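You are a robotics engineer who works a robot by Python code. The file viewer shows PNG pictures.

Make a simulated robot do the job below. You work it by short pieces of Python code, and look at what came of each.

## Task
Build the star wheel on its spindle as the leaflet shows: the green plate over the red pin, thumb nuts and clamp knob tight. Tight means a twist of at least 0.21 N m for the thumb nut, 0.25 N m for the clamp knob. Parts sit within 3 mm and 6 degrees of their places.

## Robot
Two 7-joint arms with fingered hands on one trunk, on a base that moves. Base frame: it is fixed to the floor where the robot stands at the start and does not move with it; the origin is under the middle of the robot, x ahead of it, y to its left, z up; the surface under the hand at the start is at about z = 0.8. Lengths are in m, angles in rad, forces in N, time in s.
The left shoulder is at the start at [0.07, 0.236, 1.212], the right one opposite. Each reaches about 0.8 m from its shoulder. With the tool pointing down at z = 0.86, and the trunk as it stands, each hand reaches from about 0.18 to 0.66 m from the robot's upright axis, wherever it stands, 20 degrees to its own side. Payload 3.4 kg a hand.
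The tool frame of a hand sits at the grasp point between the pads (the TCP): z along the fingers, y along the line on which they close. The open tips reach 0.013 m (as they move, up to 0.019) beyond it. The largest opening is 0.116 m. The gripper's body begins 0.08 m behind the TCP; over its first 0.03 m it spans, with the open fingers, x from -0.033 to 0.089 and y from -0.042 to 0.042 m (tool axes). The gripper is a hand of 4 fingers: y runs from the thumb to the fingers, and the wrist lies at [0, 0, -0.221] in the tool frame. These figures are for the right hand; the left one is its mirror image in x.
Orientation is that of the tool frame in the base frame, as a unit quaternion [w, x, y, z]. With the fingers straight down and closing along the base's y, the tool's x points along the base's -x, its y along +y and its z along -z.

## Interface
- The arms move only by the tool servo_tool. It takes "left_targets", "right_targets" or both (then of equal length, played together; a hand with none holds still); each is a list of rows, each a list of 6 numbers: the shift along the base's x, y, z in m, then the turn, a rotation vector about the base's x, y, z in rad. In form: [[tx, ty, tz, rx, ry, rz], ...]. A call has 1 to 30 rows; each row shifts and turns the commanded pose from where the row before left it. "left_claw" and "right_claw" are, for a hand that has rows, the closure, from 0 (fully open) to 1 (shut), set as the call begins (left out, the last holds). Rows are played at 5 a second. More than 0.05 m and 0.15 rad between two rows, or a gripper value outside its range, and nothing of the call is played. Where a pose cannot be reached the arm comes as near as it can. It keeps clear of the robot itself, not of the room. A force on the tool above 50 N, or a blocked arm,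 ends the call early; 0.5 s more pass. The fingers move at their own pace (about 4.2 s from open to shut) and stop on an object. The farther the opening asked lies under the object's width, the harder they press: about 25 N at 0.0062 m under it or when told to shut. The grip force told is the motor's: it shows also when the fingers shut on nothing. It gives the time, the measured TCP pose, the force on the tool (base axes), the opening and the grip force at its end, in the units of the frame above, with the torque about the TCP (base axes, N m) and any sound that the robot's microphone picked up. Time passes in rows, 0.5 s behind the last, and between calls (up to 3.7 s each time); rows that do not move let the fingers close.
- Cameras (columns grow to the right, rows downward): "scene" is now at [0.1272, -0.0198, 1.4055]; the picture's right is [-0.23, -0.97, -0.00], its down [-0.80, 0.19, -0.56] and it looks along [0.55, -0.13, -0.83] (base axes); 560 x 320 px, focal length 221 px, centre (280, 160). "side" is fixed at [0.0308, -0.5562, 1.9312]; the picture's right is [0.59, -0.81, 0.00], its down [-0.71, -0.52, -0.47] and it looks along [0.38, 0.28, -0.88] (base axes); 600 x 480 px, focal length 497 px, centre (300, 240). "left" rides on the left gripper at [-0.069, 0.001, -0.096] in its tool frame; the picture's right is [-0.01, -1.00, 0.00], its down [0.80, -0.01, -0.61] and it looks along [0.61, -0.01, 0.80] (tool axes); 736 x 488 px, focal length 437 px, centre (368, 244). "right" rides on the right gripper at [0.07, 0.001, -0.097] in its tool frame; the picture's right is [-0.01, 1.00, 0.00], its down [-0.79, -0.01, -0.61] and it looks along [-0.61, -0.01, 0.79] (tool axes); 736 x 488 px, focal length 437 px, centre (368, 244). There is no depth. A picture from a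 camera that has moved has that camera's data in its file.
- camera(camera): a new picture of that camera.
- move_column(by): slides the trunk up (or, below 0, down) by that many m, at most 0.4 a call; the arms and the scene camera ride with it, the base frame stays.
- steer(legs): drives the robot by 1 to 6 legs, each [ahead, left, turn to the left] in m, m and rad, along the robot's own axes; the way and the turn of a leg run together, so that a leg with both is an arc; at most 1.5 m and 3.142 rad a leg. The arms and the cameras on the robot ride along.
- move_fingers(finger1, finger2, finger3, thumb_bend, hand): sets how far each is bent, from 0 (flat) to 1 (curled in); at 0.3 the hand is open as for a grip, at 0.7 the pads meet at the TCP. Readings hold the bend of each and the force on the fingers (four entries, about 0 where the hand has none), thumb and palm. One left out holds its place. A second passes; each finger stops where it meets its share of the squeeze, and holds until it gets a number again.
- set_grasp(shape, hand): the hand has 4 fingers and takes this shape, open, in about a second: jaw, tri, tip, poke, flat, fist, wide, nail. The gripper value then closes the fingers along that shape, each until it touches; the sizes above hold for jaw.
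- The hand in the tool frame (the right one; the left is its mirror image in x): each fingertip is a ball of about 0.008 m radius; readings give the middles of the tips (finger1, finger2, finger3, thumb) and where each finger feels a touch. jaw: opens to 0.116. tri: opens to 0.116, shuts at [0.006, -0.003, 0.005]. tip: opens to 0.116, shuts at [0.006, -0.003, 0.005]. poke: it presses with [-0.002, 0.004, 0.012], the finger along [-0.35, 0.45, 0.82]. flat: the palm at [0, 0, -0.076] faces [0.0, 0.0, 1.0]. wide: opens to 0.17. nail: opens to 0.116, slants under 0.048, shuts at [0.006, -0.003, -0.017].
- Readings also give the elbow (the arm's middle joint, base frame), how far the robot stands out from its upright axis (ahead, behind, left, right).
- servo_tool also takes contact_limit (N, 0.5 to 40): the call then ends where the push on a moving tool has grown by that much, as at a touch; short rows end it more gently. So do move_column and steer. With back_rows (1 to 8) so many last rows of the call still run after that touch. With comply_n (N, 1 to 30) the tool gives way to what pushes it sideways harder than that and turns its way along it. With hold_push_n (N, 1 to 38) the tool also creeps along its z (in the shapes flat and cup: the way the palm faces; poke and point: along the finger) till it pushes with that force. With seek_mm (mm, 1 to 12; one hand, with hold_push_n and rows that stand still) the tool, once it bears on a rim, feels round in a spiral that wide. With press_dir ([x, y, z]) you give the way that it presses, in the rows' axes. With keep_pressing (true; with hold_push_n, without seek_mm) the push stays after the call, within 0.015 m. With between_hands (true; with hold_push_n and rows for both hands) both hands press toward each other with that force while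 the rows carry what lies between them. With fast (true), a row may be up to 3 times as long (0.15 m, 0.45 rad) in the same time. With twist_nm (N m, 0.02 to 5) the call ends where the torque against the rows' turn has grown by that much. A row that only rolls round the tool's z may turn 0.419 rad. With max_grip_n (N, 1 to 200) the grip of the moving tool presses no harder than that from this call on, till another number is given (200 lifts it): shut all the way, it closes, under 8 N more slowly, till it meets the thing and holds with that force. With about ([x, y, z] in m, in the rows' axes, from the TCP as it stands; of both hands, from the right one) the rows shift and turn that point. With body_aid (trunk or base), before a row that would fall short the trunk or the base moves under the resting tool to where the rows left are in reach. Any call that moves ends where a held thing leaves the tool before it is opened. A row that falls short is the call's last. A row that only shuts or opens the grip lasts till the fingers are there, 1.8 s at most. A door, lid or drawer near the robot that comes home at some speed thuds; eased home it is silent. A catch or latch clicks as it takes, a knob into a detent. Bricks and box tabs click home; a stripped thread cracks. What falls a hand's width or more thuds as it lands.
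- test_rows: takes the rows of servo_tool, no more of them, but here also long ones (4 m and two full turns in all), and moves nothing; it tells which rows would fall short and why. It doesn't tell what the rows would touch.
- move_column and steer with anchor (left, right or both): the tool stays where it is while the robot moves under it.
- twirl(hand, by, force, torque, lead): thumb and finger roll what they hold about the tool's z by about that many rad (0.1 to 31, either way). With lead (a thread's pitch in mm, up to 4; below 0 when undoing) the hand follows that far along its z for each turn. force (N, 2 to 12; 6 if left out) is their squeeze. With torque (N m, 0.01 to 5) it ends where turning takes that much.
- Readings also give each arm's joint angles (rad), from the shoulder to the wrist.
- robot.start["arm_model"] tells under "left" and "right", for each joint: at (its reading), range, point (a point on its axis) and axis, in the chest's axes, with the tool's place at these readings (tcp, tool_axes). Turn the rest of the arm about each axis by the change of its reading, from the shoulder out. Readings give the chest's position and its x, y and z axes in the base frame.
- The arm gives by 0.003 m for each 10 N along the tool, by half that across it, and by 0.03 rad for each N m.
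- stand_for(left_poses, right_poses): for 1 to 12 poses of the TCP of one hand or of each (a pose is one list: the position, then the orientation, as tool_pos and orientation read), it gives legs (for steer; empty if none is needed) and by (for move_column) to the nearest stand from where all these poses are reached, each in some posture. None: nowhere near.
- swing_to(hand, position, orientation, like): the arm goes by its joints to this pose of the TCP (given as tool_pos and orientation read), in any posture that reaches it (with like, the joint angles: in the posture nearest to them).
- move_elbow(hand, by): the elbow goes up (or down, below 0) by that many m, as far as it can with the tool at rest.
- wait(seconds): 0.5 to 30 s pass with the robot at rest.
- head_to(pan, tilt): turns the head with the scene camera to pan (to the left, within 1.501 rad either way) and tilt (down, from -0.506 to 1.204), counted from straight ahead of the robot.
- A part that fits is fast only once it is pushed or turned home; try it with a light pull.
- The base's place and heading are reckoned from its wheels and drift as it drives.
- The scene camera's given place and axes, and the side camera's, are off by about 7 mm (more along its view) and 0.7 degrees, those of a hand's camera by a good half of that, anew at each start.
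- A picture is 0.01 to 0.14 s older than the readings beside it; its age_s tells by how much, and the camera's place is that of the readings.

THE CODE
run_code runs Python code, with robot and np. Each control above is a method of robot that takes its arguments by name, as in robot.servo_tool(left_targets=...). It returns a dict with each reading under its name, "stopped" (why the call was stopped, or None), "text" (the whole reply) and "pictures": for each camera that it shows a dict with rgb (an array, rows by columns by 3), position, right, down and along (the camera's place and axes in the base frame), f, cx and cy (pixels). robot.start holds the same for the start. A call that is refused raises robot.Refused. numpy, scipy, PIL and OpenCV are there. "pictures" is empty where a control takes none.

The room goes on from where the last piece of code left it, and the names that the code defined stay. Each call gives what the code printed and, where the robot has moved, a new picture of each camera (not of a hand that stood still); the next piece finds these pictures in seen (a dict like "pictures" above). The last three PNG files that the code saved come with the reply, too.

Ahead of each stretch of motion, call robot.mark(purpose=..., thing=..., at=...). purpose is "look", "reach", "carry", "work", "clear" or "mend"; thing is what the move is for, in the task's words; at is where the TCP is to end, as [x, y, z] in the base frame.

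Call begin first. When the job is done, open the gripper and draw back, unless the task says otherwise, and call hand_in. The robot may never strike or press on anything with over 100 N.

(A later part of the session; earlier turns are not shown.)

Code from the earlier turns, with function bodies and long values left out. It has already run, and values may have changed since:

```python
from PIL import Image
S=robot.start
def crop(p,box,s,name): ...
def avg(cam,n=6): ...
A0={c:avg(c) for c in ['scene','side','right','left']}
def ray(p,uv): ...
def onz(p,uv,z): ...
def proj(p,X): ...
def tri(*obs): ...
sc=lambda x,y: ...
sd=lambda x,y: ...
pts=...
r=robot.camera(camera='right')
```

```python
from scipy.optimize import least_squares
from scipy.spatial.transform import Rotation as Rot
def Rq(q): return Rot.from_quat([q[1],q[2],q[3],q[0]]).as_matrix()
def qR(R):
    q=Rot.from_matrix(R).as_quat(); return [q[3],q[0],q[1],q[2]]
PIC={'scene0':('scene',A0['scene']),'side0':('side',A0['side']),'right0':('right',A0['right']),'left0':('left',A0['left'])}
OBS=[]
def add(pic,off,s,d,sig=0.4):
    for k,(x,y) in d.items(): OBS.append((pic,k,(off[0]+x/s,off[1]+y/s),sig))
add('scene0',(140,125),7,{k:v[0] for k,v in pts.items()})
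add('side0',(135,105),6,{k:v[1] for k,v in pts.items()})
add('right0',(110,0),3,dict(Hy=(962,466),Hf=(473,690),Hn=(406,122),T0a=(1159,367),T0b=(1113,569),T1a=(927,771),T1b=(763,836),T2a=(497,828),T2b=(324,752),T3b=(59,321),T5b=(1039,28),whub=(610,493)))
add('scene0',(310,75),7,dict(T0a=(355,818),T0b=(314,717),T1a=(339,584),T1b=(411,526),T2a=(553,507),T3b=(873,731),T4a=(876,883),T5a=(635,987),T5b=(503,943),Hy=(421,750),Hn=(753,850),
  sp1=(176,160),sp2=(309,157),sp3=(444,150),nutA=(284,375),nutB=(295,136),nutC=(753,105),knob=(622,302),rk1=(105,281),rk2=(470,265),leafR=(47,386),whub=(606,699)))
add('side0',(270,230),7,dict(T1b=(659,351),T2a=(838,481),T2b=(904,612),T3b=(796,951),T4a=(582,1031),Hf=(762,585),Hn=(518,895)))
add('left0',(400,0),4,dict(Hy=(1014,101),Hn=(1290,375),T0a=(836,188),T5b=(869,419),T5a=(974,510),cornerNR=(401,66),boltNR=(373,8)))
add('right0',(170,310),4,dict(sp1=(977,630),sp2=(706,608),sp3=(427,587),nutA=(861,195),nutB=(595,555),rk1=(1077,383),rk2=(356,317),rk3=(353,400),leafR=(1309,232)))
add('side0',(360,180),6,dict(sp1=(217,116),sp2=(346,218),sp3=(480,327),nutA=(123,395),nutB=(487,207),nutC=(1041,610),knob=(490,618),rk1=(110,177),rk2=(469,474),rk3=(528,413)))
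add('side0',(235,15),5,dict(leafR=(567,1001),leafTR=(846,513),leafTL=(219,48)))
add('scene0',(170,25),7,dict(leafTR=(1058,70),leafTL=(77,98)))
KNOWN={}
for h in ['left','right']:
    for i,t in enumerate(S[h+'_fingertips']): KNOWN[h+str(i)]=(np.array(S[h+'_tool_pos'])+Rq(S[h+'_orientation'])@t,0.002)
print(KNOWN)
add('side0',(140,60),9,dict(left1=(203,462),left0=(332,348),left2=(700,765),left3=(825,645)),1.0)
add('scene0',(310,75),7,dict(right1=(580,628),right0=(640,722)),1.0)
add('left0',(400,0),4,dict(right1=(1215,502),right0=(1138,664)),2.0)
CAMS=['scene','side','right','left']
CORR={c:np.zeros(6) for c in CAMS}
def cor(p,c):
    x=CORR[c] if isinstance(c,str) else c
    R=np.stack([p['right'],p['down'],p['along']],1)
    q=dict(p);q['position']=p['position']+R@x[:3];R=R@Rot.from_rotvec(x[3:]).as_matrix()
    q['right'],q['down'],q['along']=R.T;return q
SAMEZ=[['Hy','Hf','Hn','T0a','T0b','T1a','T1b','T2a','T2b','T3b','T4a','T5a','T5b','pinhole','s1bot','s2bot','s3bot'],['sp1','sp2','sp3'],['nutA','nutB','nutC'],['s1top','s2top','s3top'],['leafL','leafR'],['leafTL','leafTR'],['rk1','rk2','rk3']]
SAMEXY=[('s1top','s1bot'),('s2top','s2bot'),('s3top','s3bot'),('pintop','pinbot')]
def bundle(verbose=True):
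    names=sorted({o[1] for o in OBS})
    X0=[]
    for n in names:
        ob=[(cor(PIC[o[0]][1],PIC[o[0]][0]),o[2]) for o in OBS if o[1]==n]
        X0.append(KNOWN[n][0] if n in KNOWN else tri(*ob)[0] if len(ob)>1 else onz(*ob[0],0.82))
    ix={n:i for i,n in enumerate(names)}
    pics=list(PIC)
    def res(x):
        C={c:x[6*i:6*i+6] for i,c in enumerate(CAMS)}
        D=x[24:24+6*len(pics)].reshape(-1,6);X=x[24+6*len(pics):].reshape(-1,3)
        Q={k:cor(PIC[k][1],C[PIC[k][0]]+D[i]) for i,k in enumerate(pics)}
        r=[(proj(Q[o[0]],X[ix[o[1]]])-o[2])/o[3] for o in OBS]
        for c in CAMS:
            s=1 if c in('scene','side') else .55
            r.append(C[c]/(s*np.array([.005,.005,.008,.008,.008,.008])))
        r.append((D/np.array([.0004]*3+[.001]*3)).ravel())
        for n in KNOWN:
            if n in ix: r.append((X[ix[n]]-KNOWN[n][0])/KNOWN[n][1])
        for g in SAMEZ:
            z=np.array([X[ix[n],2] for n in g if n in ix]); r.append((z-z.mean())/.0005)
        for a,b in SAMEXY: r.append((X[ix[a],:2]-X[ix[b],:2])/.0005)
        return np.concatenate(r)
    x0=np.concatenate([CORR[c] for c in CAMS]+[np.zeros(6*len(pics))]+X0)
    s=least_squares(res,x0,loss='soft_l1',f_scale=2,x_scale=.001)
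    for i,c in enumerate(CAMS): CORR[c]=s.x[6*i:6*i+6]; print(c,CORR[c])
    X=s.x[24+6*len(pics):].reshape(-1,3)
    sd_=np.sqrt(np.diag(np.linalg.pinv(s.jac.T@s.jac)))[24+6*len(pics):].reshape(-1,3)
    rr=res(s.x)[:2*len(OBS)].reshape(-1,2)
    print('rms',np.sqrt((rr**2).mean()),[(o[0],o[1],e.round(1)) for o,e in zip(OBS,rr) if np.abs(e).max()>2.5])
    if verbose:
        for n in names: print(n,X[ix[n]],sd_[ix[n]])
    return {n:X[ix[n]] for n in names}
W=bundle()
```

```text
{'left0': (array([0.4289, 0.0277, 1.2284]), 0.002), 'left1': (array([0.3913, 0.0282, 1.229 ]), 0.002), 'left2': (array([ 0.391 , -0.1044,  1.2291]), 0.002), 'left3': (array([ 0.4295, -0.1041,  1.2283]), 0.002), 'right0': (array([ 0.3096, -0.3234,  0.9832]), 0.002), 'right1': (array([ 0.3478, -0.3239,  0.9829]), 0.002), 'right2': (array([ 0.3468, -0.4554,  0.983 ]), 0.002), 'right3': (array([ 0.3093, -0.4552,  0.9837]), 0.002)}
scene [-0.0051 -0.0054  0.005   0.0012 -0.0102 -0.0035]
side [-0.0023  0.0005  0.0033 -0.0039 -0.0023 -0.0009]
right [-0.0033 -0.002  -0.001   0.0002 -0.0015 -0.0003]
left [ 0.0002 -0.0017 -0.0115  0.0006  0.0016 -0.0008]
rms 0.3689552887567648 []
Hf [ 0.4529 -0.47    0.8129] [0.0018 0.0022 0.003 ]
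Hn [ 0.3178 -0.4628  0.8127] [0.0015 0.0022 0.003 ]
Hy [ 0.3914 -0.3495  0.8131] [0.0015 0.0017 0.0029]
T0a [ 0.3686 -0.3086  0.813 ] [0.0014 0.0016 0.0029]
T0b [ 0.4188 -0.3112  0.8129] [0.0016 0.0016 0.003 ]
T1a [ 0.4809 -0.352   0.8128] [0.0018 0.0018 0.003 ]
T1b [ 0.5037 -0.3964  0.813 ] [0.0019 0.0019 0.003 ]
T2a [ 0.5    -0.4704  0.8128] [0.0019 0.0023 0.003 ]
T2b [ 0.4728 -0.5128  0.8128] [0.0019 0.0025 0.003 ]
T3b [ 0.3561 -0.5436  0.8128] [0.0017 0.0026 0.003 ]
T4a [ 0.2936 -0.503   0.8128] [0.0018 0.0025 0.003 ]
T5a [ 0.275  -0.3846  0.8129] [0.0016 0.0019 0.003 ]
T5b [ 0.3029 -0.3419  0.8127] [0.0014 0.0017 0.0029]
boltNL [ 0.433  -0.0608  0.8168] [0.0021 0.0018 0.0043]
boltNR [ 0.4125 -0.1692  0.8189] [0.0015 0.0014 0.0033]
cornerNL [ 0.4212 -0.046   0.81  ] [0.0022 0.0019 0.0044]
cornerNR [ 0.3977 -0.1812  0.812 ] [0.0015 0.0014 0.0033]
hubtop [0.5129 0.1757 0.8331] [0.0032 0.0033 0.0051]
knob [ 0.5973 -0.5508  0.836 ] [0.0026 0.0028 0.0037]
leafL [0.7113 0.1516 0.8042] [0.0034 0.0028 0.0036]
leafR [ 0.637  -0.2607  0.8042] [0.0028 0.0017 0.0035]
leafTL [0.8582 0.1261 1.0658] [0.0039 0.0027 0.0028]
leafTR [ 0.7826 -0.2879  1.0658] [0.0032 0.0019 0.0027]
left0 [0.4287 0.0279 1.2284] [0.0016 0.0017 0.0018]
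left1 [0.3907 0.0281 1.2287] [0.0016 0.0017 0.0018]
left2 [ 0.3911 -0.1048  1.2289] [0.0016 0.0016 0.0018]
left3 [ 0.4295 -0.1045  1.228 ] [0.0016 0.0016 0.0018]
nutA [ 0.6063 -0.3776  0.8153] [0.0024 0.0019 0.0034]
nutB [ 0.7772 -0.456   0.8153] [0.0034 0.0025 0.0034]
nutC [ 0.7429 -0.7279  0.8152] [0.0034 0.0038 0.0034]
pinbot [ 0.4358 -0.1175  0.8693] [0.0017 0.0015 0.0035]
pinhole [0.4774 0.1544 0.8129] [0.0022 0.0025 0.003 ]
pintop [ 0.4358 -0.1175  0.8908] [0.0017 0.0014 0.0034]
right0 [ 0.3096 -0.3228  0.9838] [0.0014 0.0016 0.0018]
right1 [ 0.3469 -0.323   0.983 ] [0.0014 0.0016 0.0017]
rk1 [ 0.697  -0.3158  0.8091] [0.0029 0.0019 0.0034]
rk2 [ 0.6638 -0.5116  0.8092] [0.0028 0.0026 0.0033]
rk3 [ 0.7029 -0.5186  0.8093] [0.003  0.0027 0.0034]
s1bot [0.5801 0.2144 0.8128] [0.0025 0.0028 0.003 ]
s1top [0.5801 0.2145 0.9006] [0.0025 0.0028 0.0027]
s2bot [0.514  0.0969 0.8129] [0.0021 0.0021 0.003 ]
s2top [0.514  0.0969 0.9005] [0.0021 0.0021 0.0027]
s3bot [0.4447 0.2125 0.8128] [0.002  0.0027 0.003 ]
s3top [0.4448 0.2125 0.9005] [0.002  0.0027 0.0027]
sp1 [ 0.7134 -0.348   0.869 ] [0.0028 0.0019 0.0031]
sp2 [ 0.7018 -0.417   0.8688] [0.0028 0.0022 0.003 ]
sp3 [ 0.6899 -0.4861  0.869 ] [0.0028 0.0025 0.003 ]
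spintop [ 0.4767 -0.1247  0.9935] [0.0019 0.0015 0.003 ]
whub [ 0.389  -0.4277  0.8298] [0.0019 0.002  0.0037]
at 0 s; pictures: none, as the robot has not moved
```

```python
def Rdown(yaw,tilt=0):
    # yaw in deg about base z from the start orientation; tilt about the tool's y
    return Rot.from_euler('z',yaw,degrees=True).as_matrix()@np.diag([-1.,1,-1])@Rot.from_euler('y',tilt,degrees=True).as_matrix()
def pose(p,R): return [float(v) for v in p]+[float(v) for v in qR(R)]
sc0=cor(A0['scene'],'scene');sd0=cor(A0['side'],'side');l0=cor(A0['left'],'left')
print('table',[onz(sc0,uv,0.805) for uv in [(49,252),(532,227),(425,68),(135,82)]])
print('base',[onz(l0,uv,0.25) for uv in [(267,95),(435,122),(312,160),(392,162)]])
rp=[pose(p,Rdown(y)) for p,y in [((.713,-.348,.86),0),((.69,-.486,.86),0),((.606,-.378,.815),0),((.777,-.456,.815),0),((.743,-.728,.815),-20),((.597,-.551,.835),0),((.389,-.428,.825),0),((.554,-.138,1.04),20),((.427,-.184,1.04),20),((.45,-.051,1.04),20),((.45,-.051,.93),20)]]
for nm,ps in [('all',rp),('noC',rp[:4]+rp[5:]),('noBC',rp[:3]+rp[5:]),('C',rp[4:5])]:
    try: print(nm,robot.stand_for(right_poses=ps)['text'])
    except Exception as e: print(nm,e)
```

```text
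table [array([0.3923, 0.5398, 0.805 ]), array([ 0.17  , -0.7167,  0.805 ]), array([ 0.8842, -0.8598,  0.805 ]), array([1.0843, 0.4223, 0.805 ])]
base [array([0.1195, 0.2109, 0.25  ]), array([ 0.0549, -0.2138,  0.25  ]), array([-0.0566,  0.1109,  0.25  ]), array([-0.06  , -0.1079,  0.25  ])]
all legs: [[0.225, -0.3, 0.0], [0.0, 0.0, 0.262]]
by: 0.1
noC legs: [[0.15, -0.225, 0.0], [0.0, 0.0, 0.524]]
by: 0.1
noBC legs: [[0.15, 0.0, 0.0], [0.0, 0.0, 0.262]]
by: -0.2
C legs: [[0.225, -0.3, 0.0], [0.0, 0.0, 0.262]]
by: -0.1
at 0 s; pictures: scene, side
```

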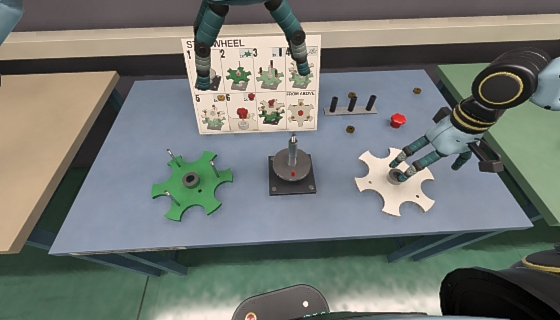

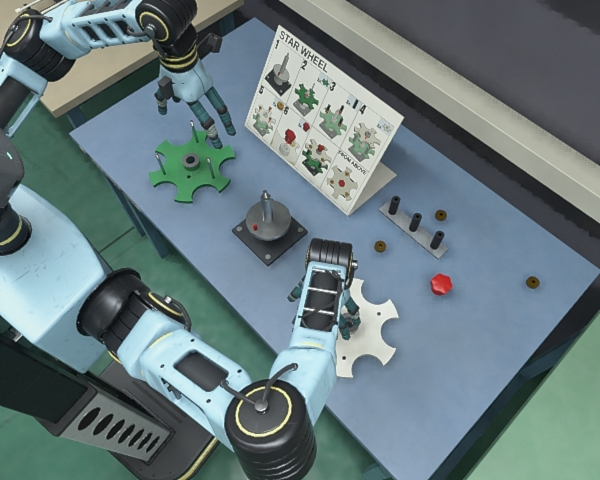

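```python
ST=dict(S)
def upd(r,h=None,show=True):
    for k,v in r.items():
        if k!='pictures': ST[k]=v
    if show and h:
        print('t',r.get('clock'),'stopped',r['stopped'])
        for k in ['tool_pos','orientation','ft_force','ft_torque','gripper_width','grasp_force','finger forces','joint angles']:
            print('  ',k,r.get(h+'_'+k))
        ex={k:v for k,v in r.items() if k not in S}
        if ex: print('  ',ex)
    return r
robot.mark(purpose='reach',thing='green plate',at=[0.513,0.175,0.83])
r=upd(robot.set_grasp(shape='tip',hand='left'))
print(r['text'])
```

```text
clock: 0.9
left_tool_pos: [0.4104, -0.0381, 1.2339]
left_orientation: [-0.001, 0.0, 1.0, 0.0]
left_ft_force: [0.6, -0.6, 0.6]
left_ft_torque: [0.0, 0.0, -0.03]
left_gripper_width: 0.1158
left_grasp_force: 0.0
left_shape: tip
left_bend: [0.3, 0.3, 0.3, 0.3]
left_finger forces: [0.0, 0.0, 0.0, 0.0, 0.0, 0.0]
left_fingertips: [[-0.0188, 0.0657, 0.0054], [0.0188, 0.0662, 0.0048], [0.0191, -0.0664, 0.0047], [-0.0194, -0.0661, 0.0055]]
left_joint angles: [1.948, 0.052, -1.237, 1.279, -1.283, 2.0, -0.218]
left_elbow: [0.3211, 0.2242, 1.3228]
right_tool_pos: [0.3286, -0.3895, 0.9884]
right_orientation: [-0.002, 0.0, 1.0, 0.001]
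right_ft_force: [0.1, -0.2, 0.2]
right_ft_torque: [-0.02, 0.02, 0.06]
right_gripper_width: 0.1159
right_grasp_force: 0.0
right_shape: jaw
right_bend: [0.3, 0.3, 0.3, 0.3]
right_finger forces: [0.0, 0.1, 0.1, 0.1, 0.0, 0.1]
right_fingertips: [[0.0186, 0.0663, 0.0051], [-0.0196, 0.0658, 0.0052], [-0.0186, -0.0657, 0.0051], [0.0189, -0.0655, 0.0046]]
right_joint angles: [0.291, 2.039, -0.501, 2.264, 1.826, -1.162, -1.115]
right_elbow: [0.0615, -0.4856, 1.3247]
trunk travel left (down, up): [-0.719, 0.221]
robot x, y, heading: [0.0055, 0.001, 0.0]
stands out: [0.506, 0.263, 0.297, 0.562]
chest position: [0.0028, -0.0019, 1.2125]
chest axes: [[1.0, 0.0, -0.0021], [0.0, 1.0, 0.0016], [0.0021, -0.0016, 1.0]]
head pan, tilt: [-0.232, 0.969]
at 1 s; pictures: scene, side
```

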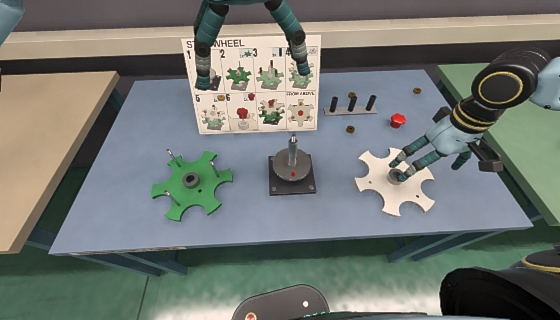

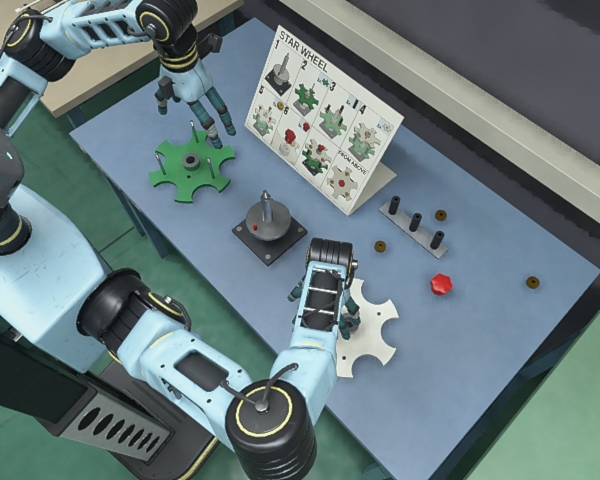

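```python
AM=S['arm_model']
def fk(h,q):
    m=AM[h];R=np.eye(3);t=np.zeros(3);P_=[]
    for i in range(7):
        p=np.array(m['point'][i]);a=np.array(m['axis'][i]);a=a/np.linalg.norm(a)
        P_.append(R@p+t)
        Ri=Rot.from_rotvec(a*(q[i]-m['at'][i])).as_matrix()
        t=R@(p-Ri@p)+t;R=R@Ri
    return R@np.array(m['tcp'])+t,R@np.array(m['tool_axes']).T,P_
def fkw(h,st=None):
    st=st or ST
    p,R,_=fk(h,st[h+'_joint angles']);C=np.array(st['chest axes']).T
    return C@p+st['chest position'],C@R
for h in ['left','right']: print(fkw(h)[0],ST[h+'_tool_pos'])
def cur(h): return np.array(ST[h+'_tool_pos']),Rq(ST[h+'_orientation'])
def path(p0,R0,wps,v=0.04,w=0.13,smooth=0.35,nmin=2):
    # wps: list of (p,R); corners rounded, speed eased
    Ps=[np.array(p0,float)]+[np.array(p,float) for p,_ in wps];Rs=[R0]+[R for _,R in wps]
    dp=[b-a for a,b in zip(Ps,Ps[1:])];dr=[Rot.from_matrix(b@a.T).as_rotvec() for a,b in zip(Rs,Rs[1:])]
    L=np.array([max(np.linalg.norm(a)/v,np.linalg.norm(b)/w,1e-3) for a,b in zip(dp,dr)]);T=np.r_[0,np.cumsum(L)]
    def at(s):
        s=min(max(s,0),T[-1]);i=min(np.searchsorted(T,s,'right')-1,len(L)-1);u=(s-T[i])/L[i]
        return Ps[i]+u*dp[i],Rot.from_rotvec(u*dr[i]).as_matrix()@Rs[i]
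    n=max(nmin,int(np.ceil(T[-1]+1.6)))
    sp=np.ones(n)
    if n>=4: sp[[0,-1]]=0.4;sp[[1,-2]]=0.8
    ss=np.cumsum(sp)/sp.sum()*T[-1]
    rows=[];pp,RR=Ps[0],Rs[0]
    for s in ss:
        p,R=at(s);e=min(smooth*2,s,T[-1]-s)
        p=np.mean([at(s+k*e)[0] for k in np.linspace(-1,1,7)],0)
        rows.append([float(x) for x in np.r_[p-pp,Rot.from_matrix(R@RR.T).as_rotvec()]]);pp,RR=p,R
    return rows
def test(h,wps,**k):
    rows=[];p0,R0=cur(h)
    for p,R in wps:
        rows.append([float(x) for x in np.r_[np.array(p)-p0,Rot.from_matrix(R@R0.T).as_rotvec()]]);p0,R0=np.array(p),R
    print(robot.test_rows(**{h+'_targets':rows})['text'])
hub=np.array([0.513,0.1746,0.825]);spin=np.array([0.4767,-0.1247,0.888])
tipL=np.array([0.019,0,0.008])
for yaw in [30.8,-89.2]:
  for tilt in [-45]:
    R1=Rdown(yaw,tilt);R2=Rdown(yaw-40.5,tilt)
    print(yaw,tilt,R1[:,2],R1[:,0])
    up=np.array([0,0,1.])
    test('left',[(hub-R1@tipL+.12*up,R1),(hub-R1@tipL,R1),(hub-R1@tipL+.15*up,R1),(spin-R2@tipL+.15*up,R2),(spin-R2@tipL,R2)])
```

```text
[ 0.4076 -0.0369  1.2344] [0.4104, -0.0381, 1.2339]
[ 0.3269 -0.3875  0.9905] [0.3286, -0.3895, 0.9884]
30.8 -45 [ 0.6074  0.3621 -0.7071] [-0.6074 -0.3621 -0.7071]
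every row is in reach
left fingertips at the last pose, as now bent (base frame): [[0.51, -0.063, 0.916], [0.484, -0.058, 0.889], [0.462, -0.188, 0.889], [0.488, -0.193, 0.916]]
-89.2 -45 [ 0.0099 -0.707  -0.7071] [-0.0099  0.707  -0.7071]
left hand would fall short: row 5 (row 5: joint 7 at its end (1 is at the shoulder); short by 0.097 m and 0.017 rad; another posture of the arm reaches the last pose; with body_aid the robot looks for a place from which the rows are in reach)
left fingertips at the last pose, as now bent (base frame): [[0.51, -0.185, 0.916], [0.527, -0.164, 0.889], [0.425, -0.08, 0.889], [0.408, -0.101, 0.916]]
at 1 s; pictures: scene, side
```

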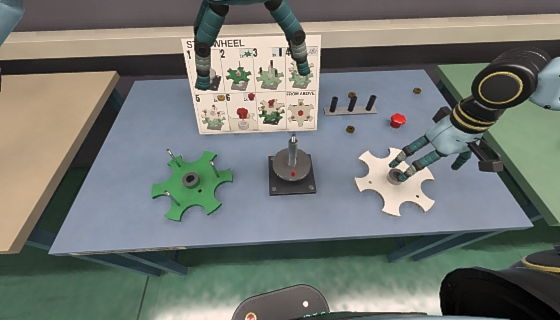

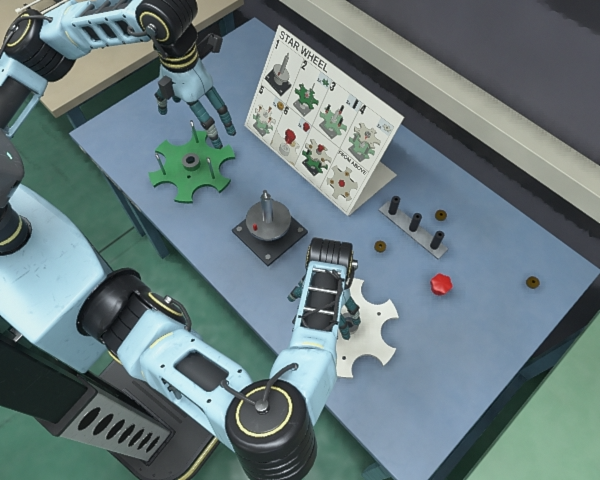

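```python
up=np.array([0,0,1.])
def claw(wd): return float(np.clip(1-wd/0.116,0,1))
def go(h,wps,wd=None,v=0.04,w=0.13,show=True,smooth=0.35,**k):
    rows=path(*cur(h),wps,v=v,w=w,smooth=smooth)
    assert len(rows)<=30,len(rows)
    a={h+'_targets':rows}
    if wd is not None: a[h+'_claw']=claw(wd)
    return upd(robot.servo_tool(**a,**k),h,show)
def rows_(h,rows,wd=None,show=True,**k):
    a={h+'_targets':[[float(x) for x in r] for r in rows]}
    if wd is not None: a[h+'_claw']=claw(wd)
    return upd(robot.servo_tool(**a,**k),h,show)
def snap(name,cam,n=4):
    p=avg(cam,n)
    if cam in('left','right'):
        p['tool']=cur(cam);t,R=p['tool'];print('cam in tool',R.T@(p['position']-t),R.T@p['along'])
    PIC[name]=(cam,p);return p
upd(robot.set_grasp(shape='jaw',hand='left'))
RG=Rdown(30.8,-45)
r=go('left',[((0.452,0.04,1.13),RG)],wd=0.066)
p=snap('left1','left');print(r['left_fingertips'])
```

```text
t 4.7 stopped None
   tool_pos [0.4505, 0.0398, 1.1279]
   orientation [0.369, -0.243, 0.891, 0.103]
   ft_force [0.8, -0.1, 0.3]
   ft_torque [0.02, 0.0, -0.04]
   gripper_width 0.0668
   grasp_force 0.0
   finger forces [0.0, 0.0, 0.1, 0.0, 0.0, 0.0]
   joint angles [2.159, 0.182, -1.803, 1.941, -1.7, 1.742, 0.614]
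   {"left joints allow a turn about the tool's z of": [3.491, -2.443]}
cam in tool [-0.0725  0.     -0.0954] [ 0.6079 -0.006   0.7941]
[[-0.0192, 0.041, 0.0047], [0.0187, 0.0406, 0.0048], [0.0193, -0.0415, 0.0049], [-0.019, -0.0408, 0.0045]]
at 5 s; pictures: scene, left, side
```

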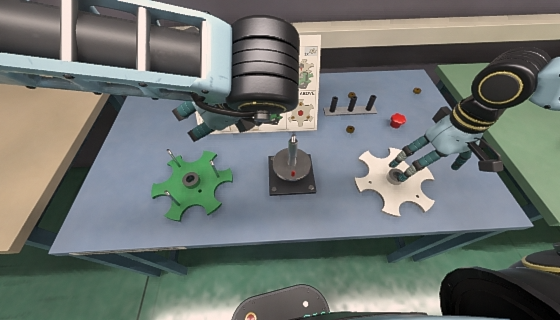

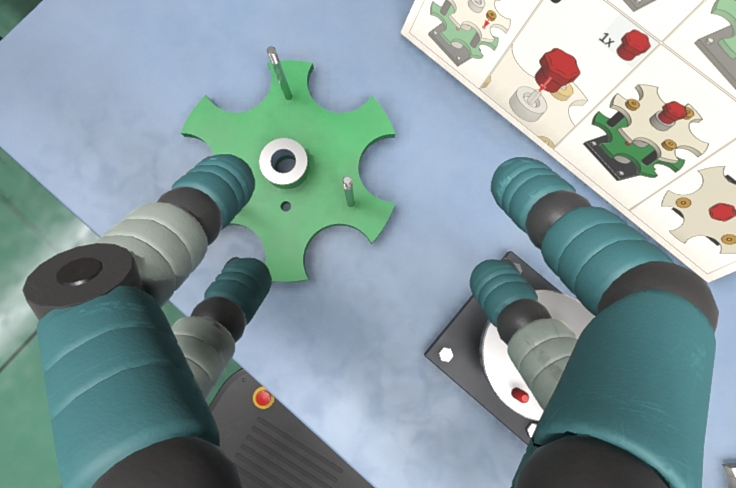

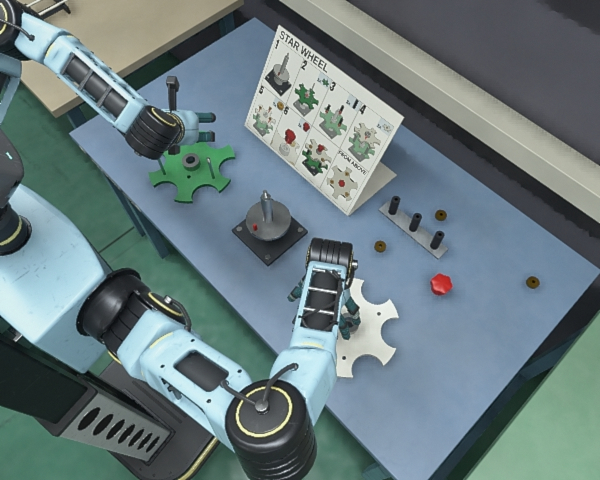

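```python
p=PIC['left1'][1]
crop(p,(170,35,410,295),4,'a.png')
crop(p,(410,240,570,450),5,'b.png')
crop(p,(390,0,736,290),3.5,'c.png')
```

```text
at 5 s; pictures: a.png, b.png, c.png
```

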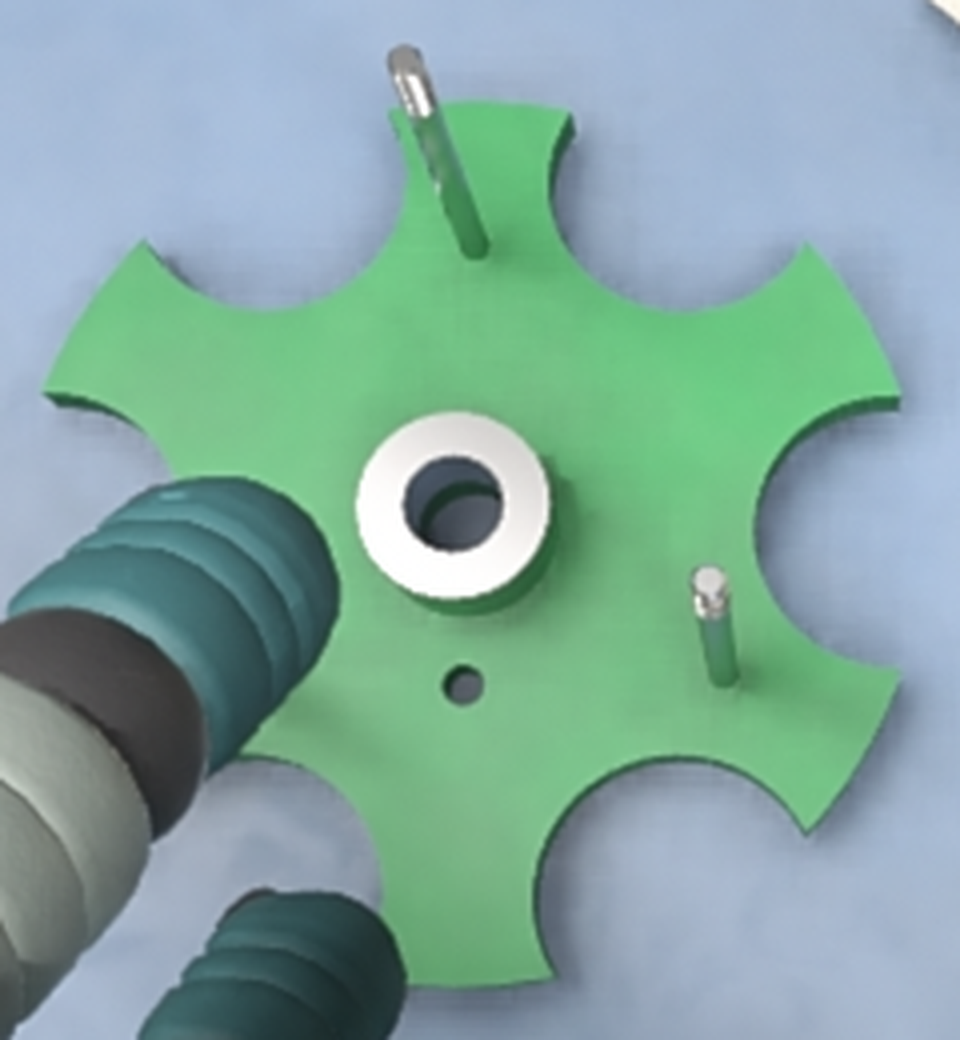

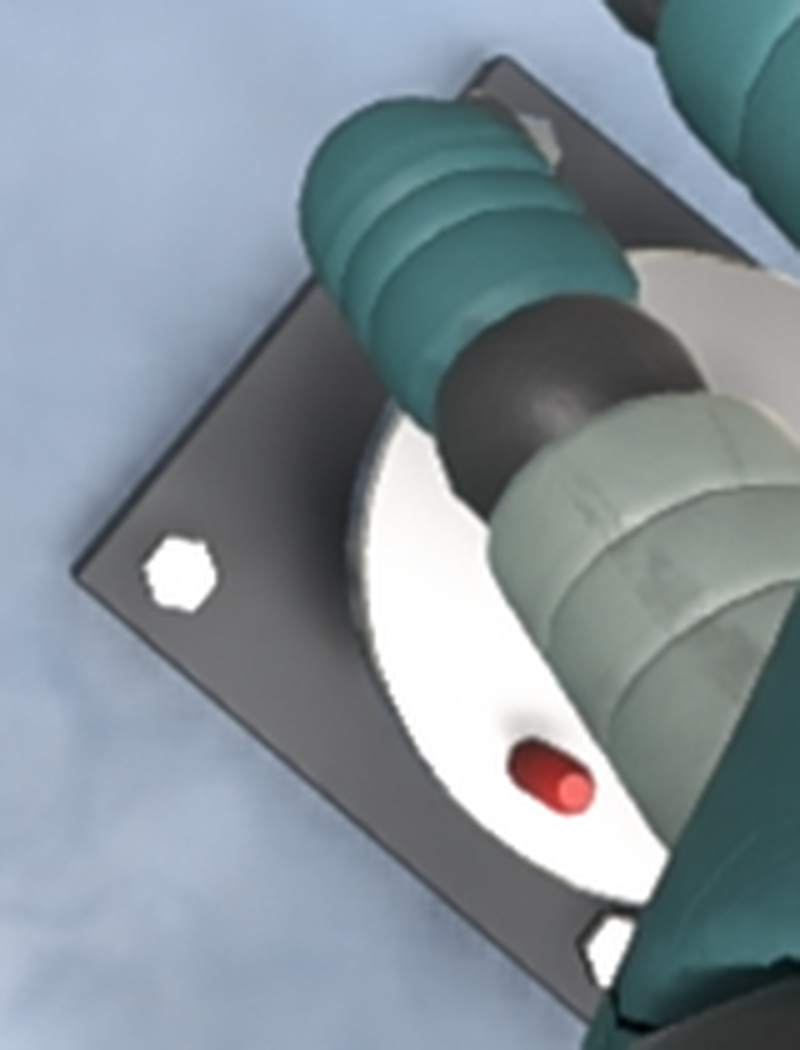

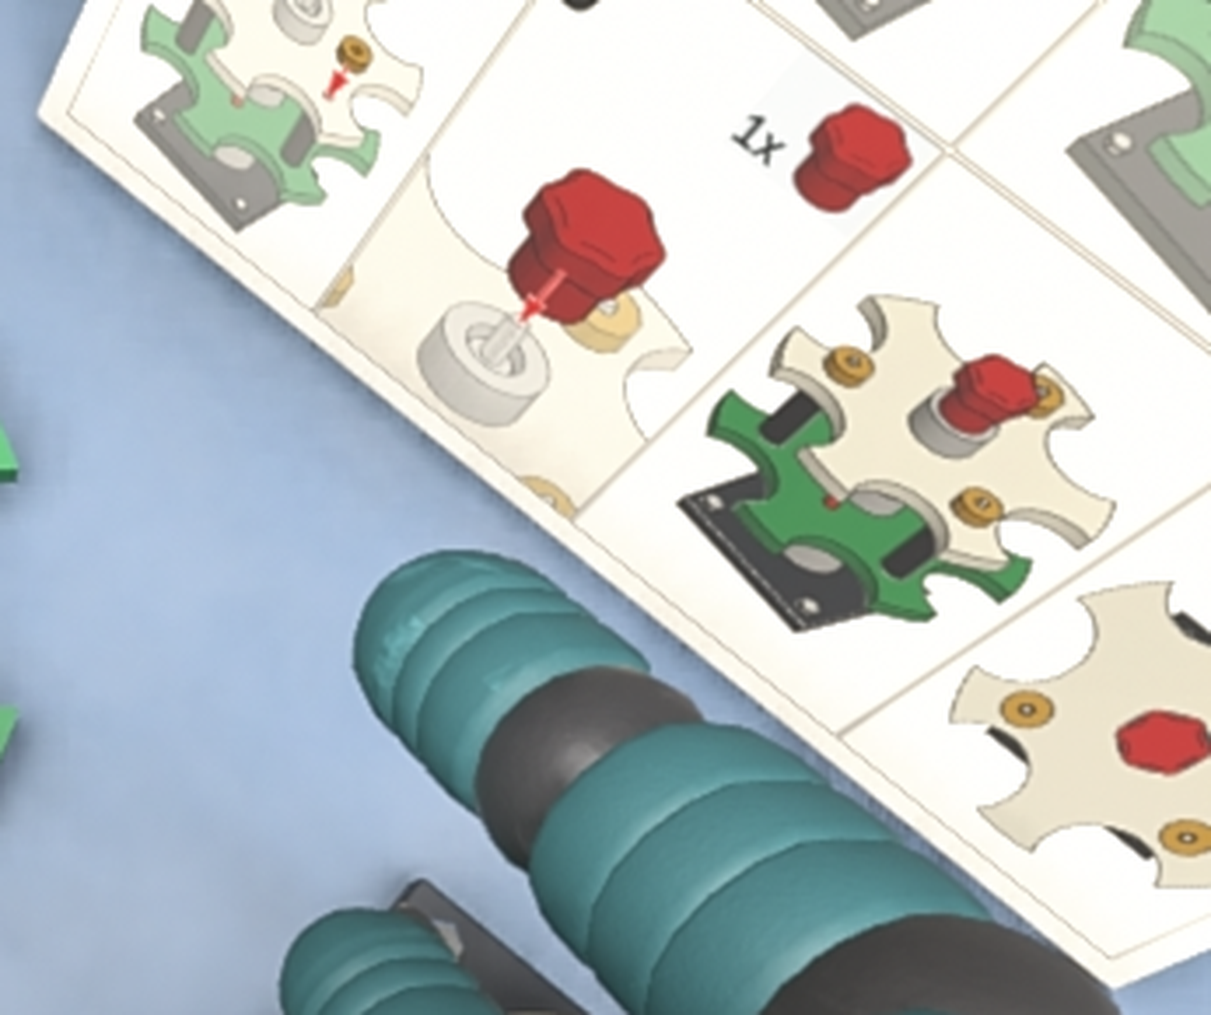

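```python
add('left1',(170,35),4,dict(hubtop=(453.5,505),pinhole=(463.5,685),s1top=(404,58),s1bot=(475,247),s2top=(709,581),s2bot=(724,674)))
add('left1',(410,240),5,dict(pintop=(574,793),pinbot=(534,764),boltNL=(181,574),cornerNL=(78,577)),0.6)
add('left1',(390,0),3.5,dict(leafL=(38,117),leafR=(1115,988)),0.6)
W=bundle(False)
for k in ['hubtop','pinhole','s1top','s1bot','s2top','s2bot','s3top','s3bot','pintop','pinbot','spintop','whub','leafL']: print(k,W[k])
q=cor(PIC['left1'][1],'left')
z=W['hubtop'][2]
print('hub d',np.linalg.norm(onz(q,(170+356/4,35+507/4),z)-onz(q,(170+551/4,35+503/4),z)),'bore',np.linalg.norm(onz(q,(170+404/4,35+505/4),z)-onz(q,(170+504/4,35+503/4),z)))
print(fkw('left')[0],ST['left_tool_pos'])
```

```text
scene [-0.0048 -0.0064  0.0043  0.0013 -0.0109 -0.0008]
side [-0.003   0.0023  0.004  -0.0017 -0.0018  0.0014]
right [-0.0026 -0.0018 -0.0016 -0.0005 -0.0016  0.0015]
left [-0.0004 -0.001  -0.011   0.0017  0.0016  0.0002]
rms 0.3988357601871539 []
hubtop [0.5144 0.1752 0.8346]
pinhole [0.4788 0.1542 0.8141]
s1top [0.5821 0.2155 0.9016]
s1bot [0.582  0.2153 0.8139]
s2top [0.5156 0.0975 0.9014]
s2bot [0.5157 0.0975 0.814 ]
s3top [0.4464 0.213  0.9015]
s3bot [0.4464 0.2131 0.814 ]
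pintop [ 0.436  -0.1174  0.8923]
pinbot [ 0.4362 -0.1176  0.8714]
spintop [ 0.4768 -0.1248  0.995 ]
whub [ 0.3887 -0.4269  0.831 ]
leafL [0.7116 0.151  0.8067]
hub d 0.048794889246744695 bore 0.02502513353822048
[0.4491 0.0427 1.1303] [0.4505, 0.0398, 1.1279]
at 5 s; pictures: none, as the robot has not moved
```

```python
tipL=np.array([0.019,0,0.005])
hub=np.array([0.5146,0.1752,0.826])
r=go('left',[(hub-RG@tipL+[-.008,-.005,0.12],RG),(hub-RG@tipL+0.035*up,RG)],v=0.035)
p=snap('left2','left');print(hub-RG@tipL+0.035*up,fkw('left')[0])
```

```text
t 7.5 stopped None
   tool_pos [0.5219, 0.1801, 0.8802]
   orientation [0.369, -0.249, 0.89, 0.101]
   ft_force [0.3, 0.2, -0.5]
   ft_torque [0.01, 0.01, 0.0]
   gripper_width 0.0669
   grasp_force 0.0
   finger forces [0.0, 0.0, 0.1, 0.0, 0.0, 0.0]
   joint angles [1.709, 0.44, -2.292, 1.895, -2.398, 1.354, 0.749]
   {"left joints allow a turn about the tool's z of": [3.84, -2.793]}
cam in tool [-0.0703  0.0011 -0.0948] [ 0.6049 -0.008   0.7963]
[0.5231 0.1803 0.878 ] [0.5207 0.1823 0.8808]
at 8 s; pictures: scene, left, side
```

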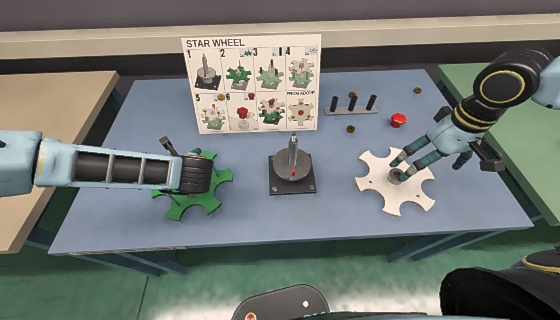

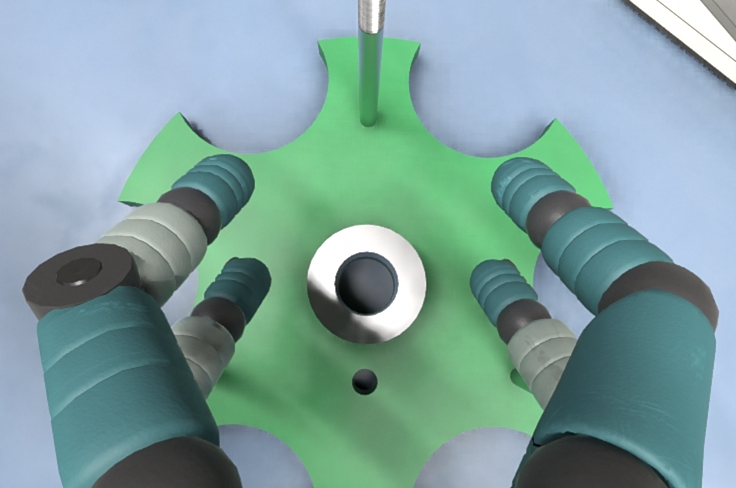

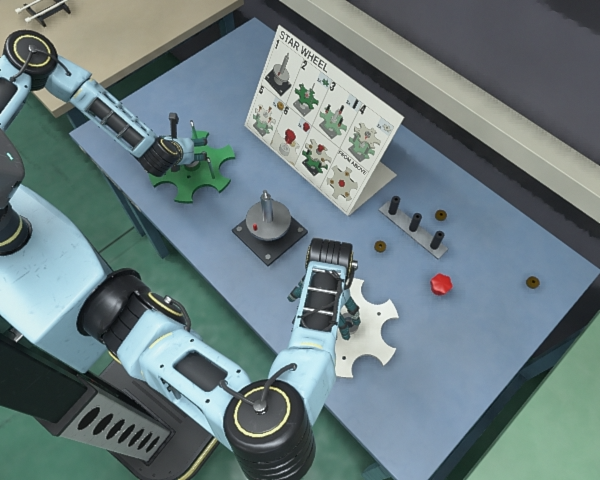

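```python
from scipy.ndimage import map_coordinates,gaussian_filter
from PIL import ImageDraw
def fitcirc(p,c,r,rng=3.0,arc=(0,360),n=90,fixr=False,it=3):
    img=gaussian_filter(p['rgb'].astype(float),(0.6,0.6,0));c=np.array(c,float)
    a=np.radians(np.linspace(*arc,n,endpoint=False));u=np.stack([np.cos(a),np.sin(a),0*a],1)
    for k in range(it):
        uv=proj(p,c+r*u);nn=proj(p,c+r*1.01*u)-uv;nn/=np.linalg.norm(nn,axis=1)[:,None]
        t=np.arange(-rng,rng+.01,.1);q=uv[:,None]+nn[:,None]*t[None,:,None]
        v=np.stack([map_coordinates(img[...,ch],[q[...,1]-.5,q[...,0]-.5],order=3,mode='nearest') for ch in range(3)],-1)
        g=np.linalg.norm(np.gradient(v,axis=1),axis=2);j=g.argmax(1);e=q[np.arange(n),j];ok=(j>0)&(j<len(t)-1)
        X=np.array([onz(p,x,c[2]) for x in e[ok]])[:,:2]
        s=least_squares(lambda x:np.linalg.norm(X-x[:2],axis=1)-(r if fixr else x[2]),[c[0],c[1],r],loss='cauchy',f_scale=.00015,x_scale=.001)
        c[:2]=s.x[:2];r=r if fixr else s.x[2];rng=max(1.5,rng*.6)
    return c,round(float(r),5),round(float(np.median(np.abs(s.fun))),5)
def over(p,box,s,name,circ=(),pt=(),sph=()):
    im=Image.fromarray(p['rgb']).crop(box);im=im.resize((int(im.width*s),int(im.height*s)),Image.LANCZOS);d=ImageDraw.Draw(im)
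    a=np.linspace(0,2*np.pi,60);u=np.stack([np.cos(a),np.sin(a),0*a],1);o=np.array(box[:2])
    for c,r in circ:
        for x in (proj(p,np.array(c)+r*u)-o)*s: d.ellipse([x[0]-1,x[1]-1,x[0]+1,x[1]+1],fill=(255,0,255))
    for c,r in sph:
        v=np.array(c)-p['position'];v/=np.linalg.norm(v);e1=np.cross(v,p['down']);e1/=np.linalg.norm(e1);e2=np.cross(v,e1)
        for x in (proj(p,np.array(c)+r*(u[:,:1]*e1+u[:,1:2]*e2))-o)*s: d.ellipse([x[0]-1,x[1]-1,x[0]+1,x[1]+1],fill=(255,255,0))
    for c in pt:
        x=(proj(p,c)-o)*s;d.line([x[0]-6,x[1],x[0]+6,x[1]],fill=(255,0,0));d.line([x[0],x[1]-6,x[0],x[1]+6],fill=(255,0,0))
    im.save(name)
CT={'left':(np.array([-0.069,0.001,-0.096]),None),'right':(np.array([0.07,0.001,-0.097]),None)}
for h in CT:
    p=A0[h];R=Rq(S[h+'_orientation']);CT[h]=(CT[h][0],R.T@np.stack([p['right'],p['down'],p['along']],1))
def ptool(p,h):
    R=np.stack([p['right'],p['down'],p['along']],1)@CT[h][1].T
    return p['position']-R@CT[h][0],R
p=PIC['left2'][1];q=cor(p,'left');t,R=ptool(p,'left');print(t,p['tool'][0])
tips=[t+R@f for f in ST['left_fingertips']]
h1=fitcirc(q,onz(q,(366.5,284),.8346),.0244);print(h1)
h2=fitcirc(q,onz(q,(366.5,284),.8346),.0125);print(h2)
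h3=fitcirc(q,onz(q,(365,382),.814),.0055);print(h3)
q1=cor(PIC['left1'][1],'left');print(fitcirc(q1,W['hubtop'],.0244),fitcirc(q1,W['pinhole'],.0055))
print('tips mid',(tips[1]+tips[2])/2)
over(q,(170,130,570,410),3,'a.png',circ=[h1[:2],h2[:2],h3[:2]],sph=[(x,.008) for x in tips])
```

```text
[0.5238 0.1808 0.8804] [0.5219 0.1801 0.8802]
(array([0.5136, 0.1754, 0.8346]), 0.02358, 4e-05)
(array([0.5136, 0.1754, 0.8346]), 0.01261, 4e-05)
(array([0.4781, 0.1544, 0.814 ]), 0.00545, 2e-05)
(array([0.5147, 0.175 , 0.8346]), 0.02414, 7e-05) (array([0.4789, 0.1538, 0.8141]), 0.00535, 6e-05)
tips mid [0.5155 0.1751 0.8635]
at 8 s; pictures: a.png
```

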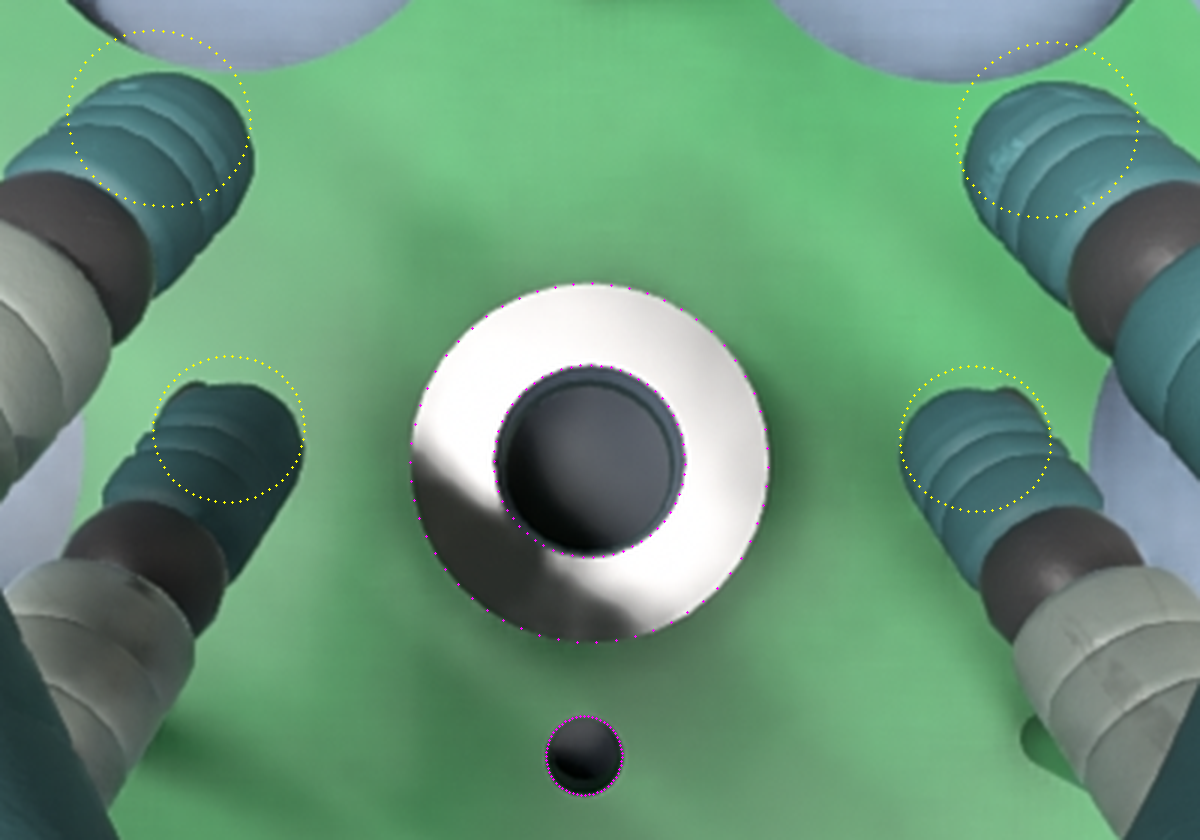

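```python
def refine(p,uvs,cen,rng=2.0):
    img=gaussian_filter(p['rgb'].astype(float),(0.7,0.7,0));uv=np.array(uvs,float);nn=uv-cen;nn/=np.linalg.norm(nn,axis=1)[:,None]
    t=np.arange(-rng,rng+.01,.1);q=uv[:,None]+nn[:,None]*t[None,:,None]
    v=np.stack([map_coordinates(img[...,ch],[q[...,1]-.5,q[...,0]-.5],order=3,mode='nearest') for ch in range(3)],-1)
    j=np.linalg.norm(np.gradient(v,axis=1),axis=2).argmax(1);return q[np.arange(len(uv)),j]
def toolcam(h,x):
    p=dict(position=CT[h][0],right=CT[h][1][:,0],down=CT[h][1][:,1],along=CT[h][1][:,2],f=436.9,cx=368.,cy=244.)
    return cor(p,x)
crop(PIC['left2'][1],(130,140,290,360),5,'a.png')
crop(PIC['left2'][1],(450,140,610,360),5,'b.png')
crop(avg('side'),(135,100,245,210),9,'c.png')
```

```text
at 8 s; pictures: a.png, b.png, c.png
```

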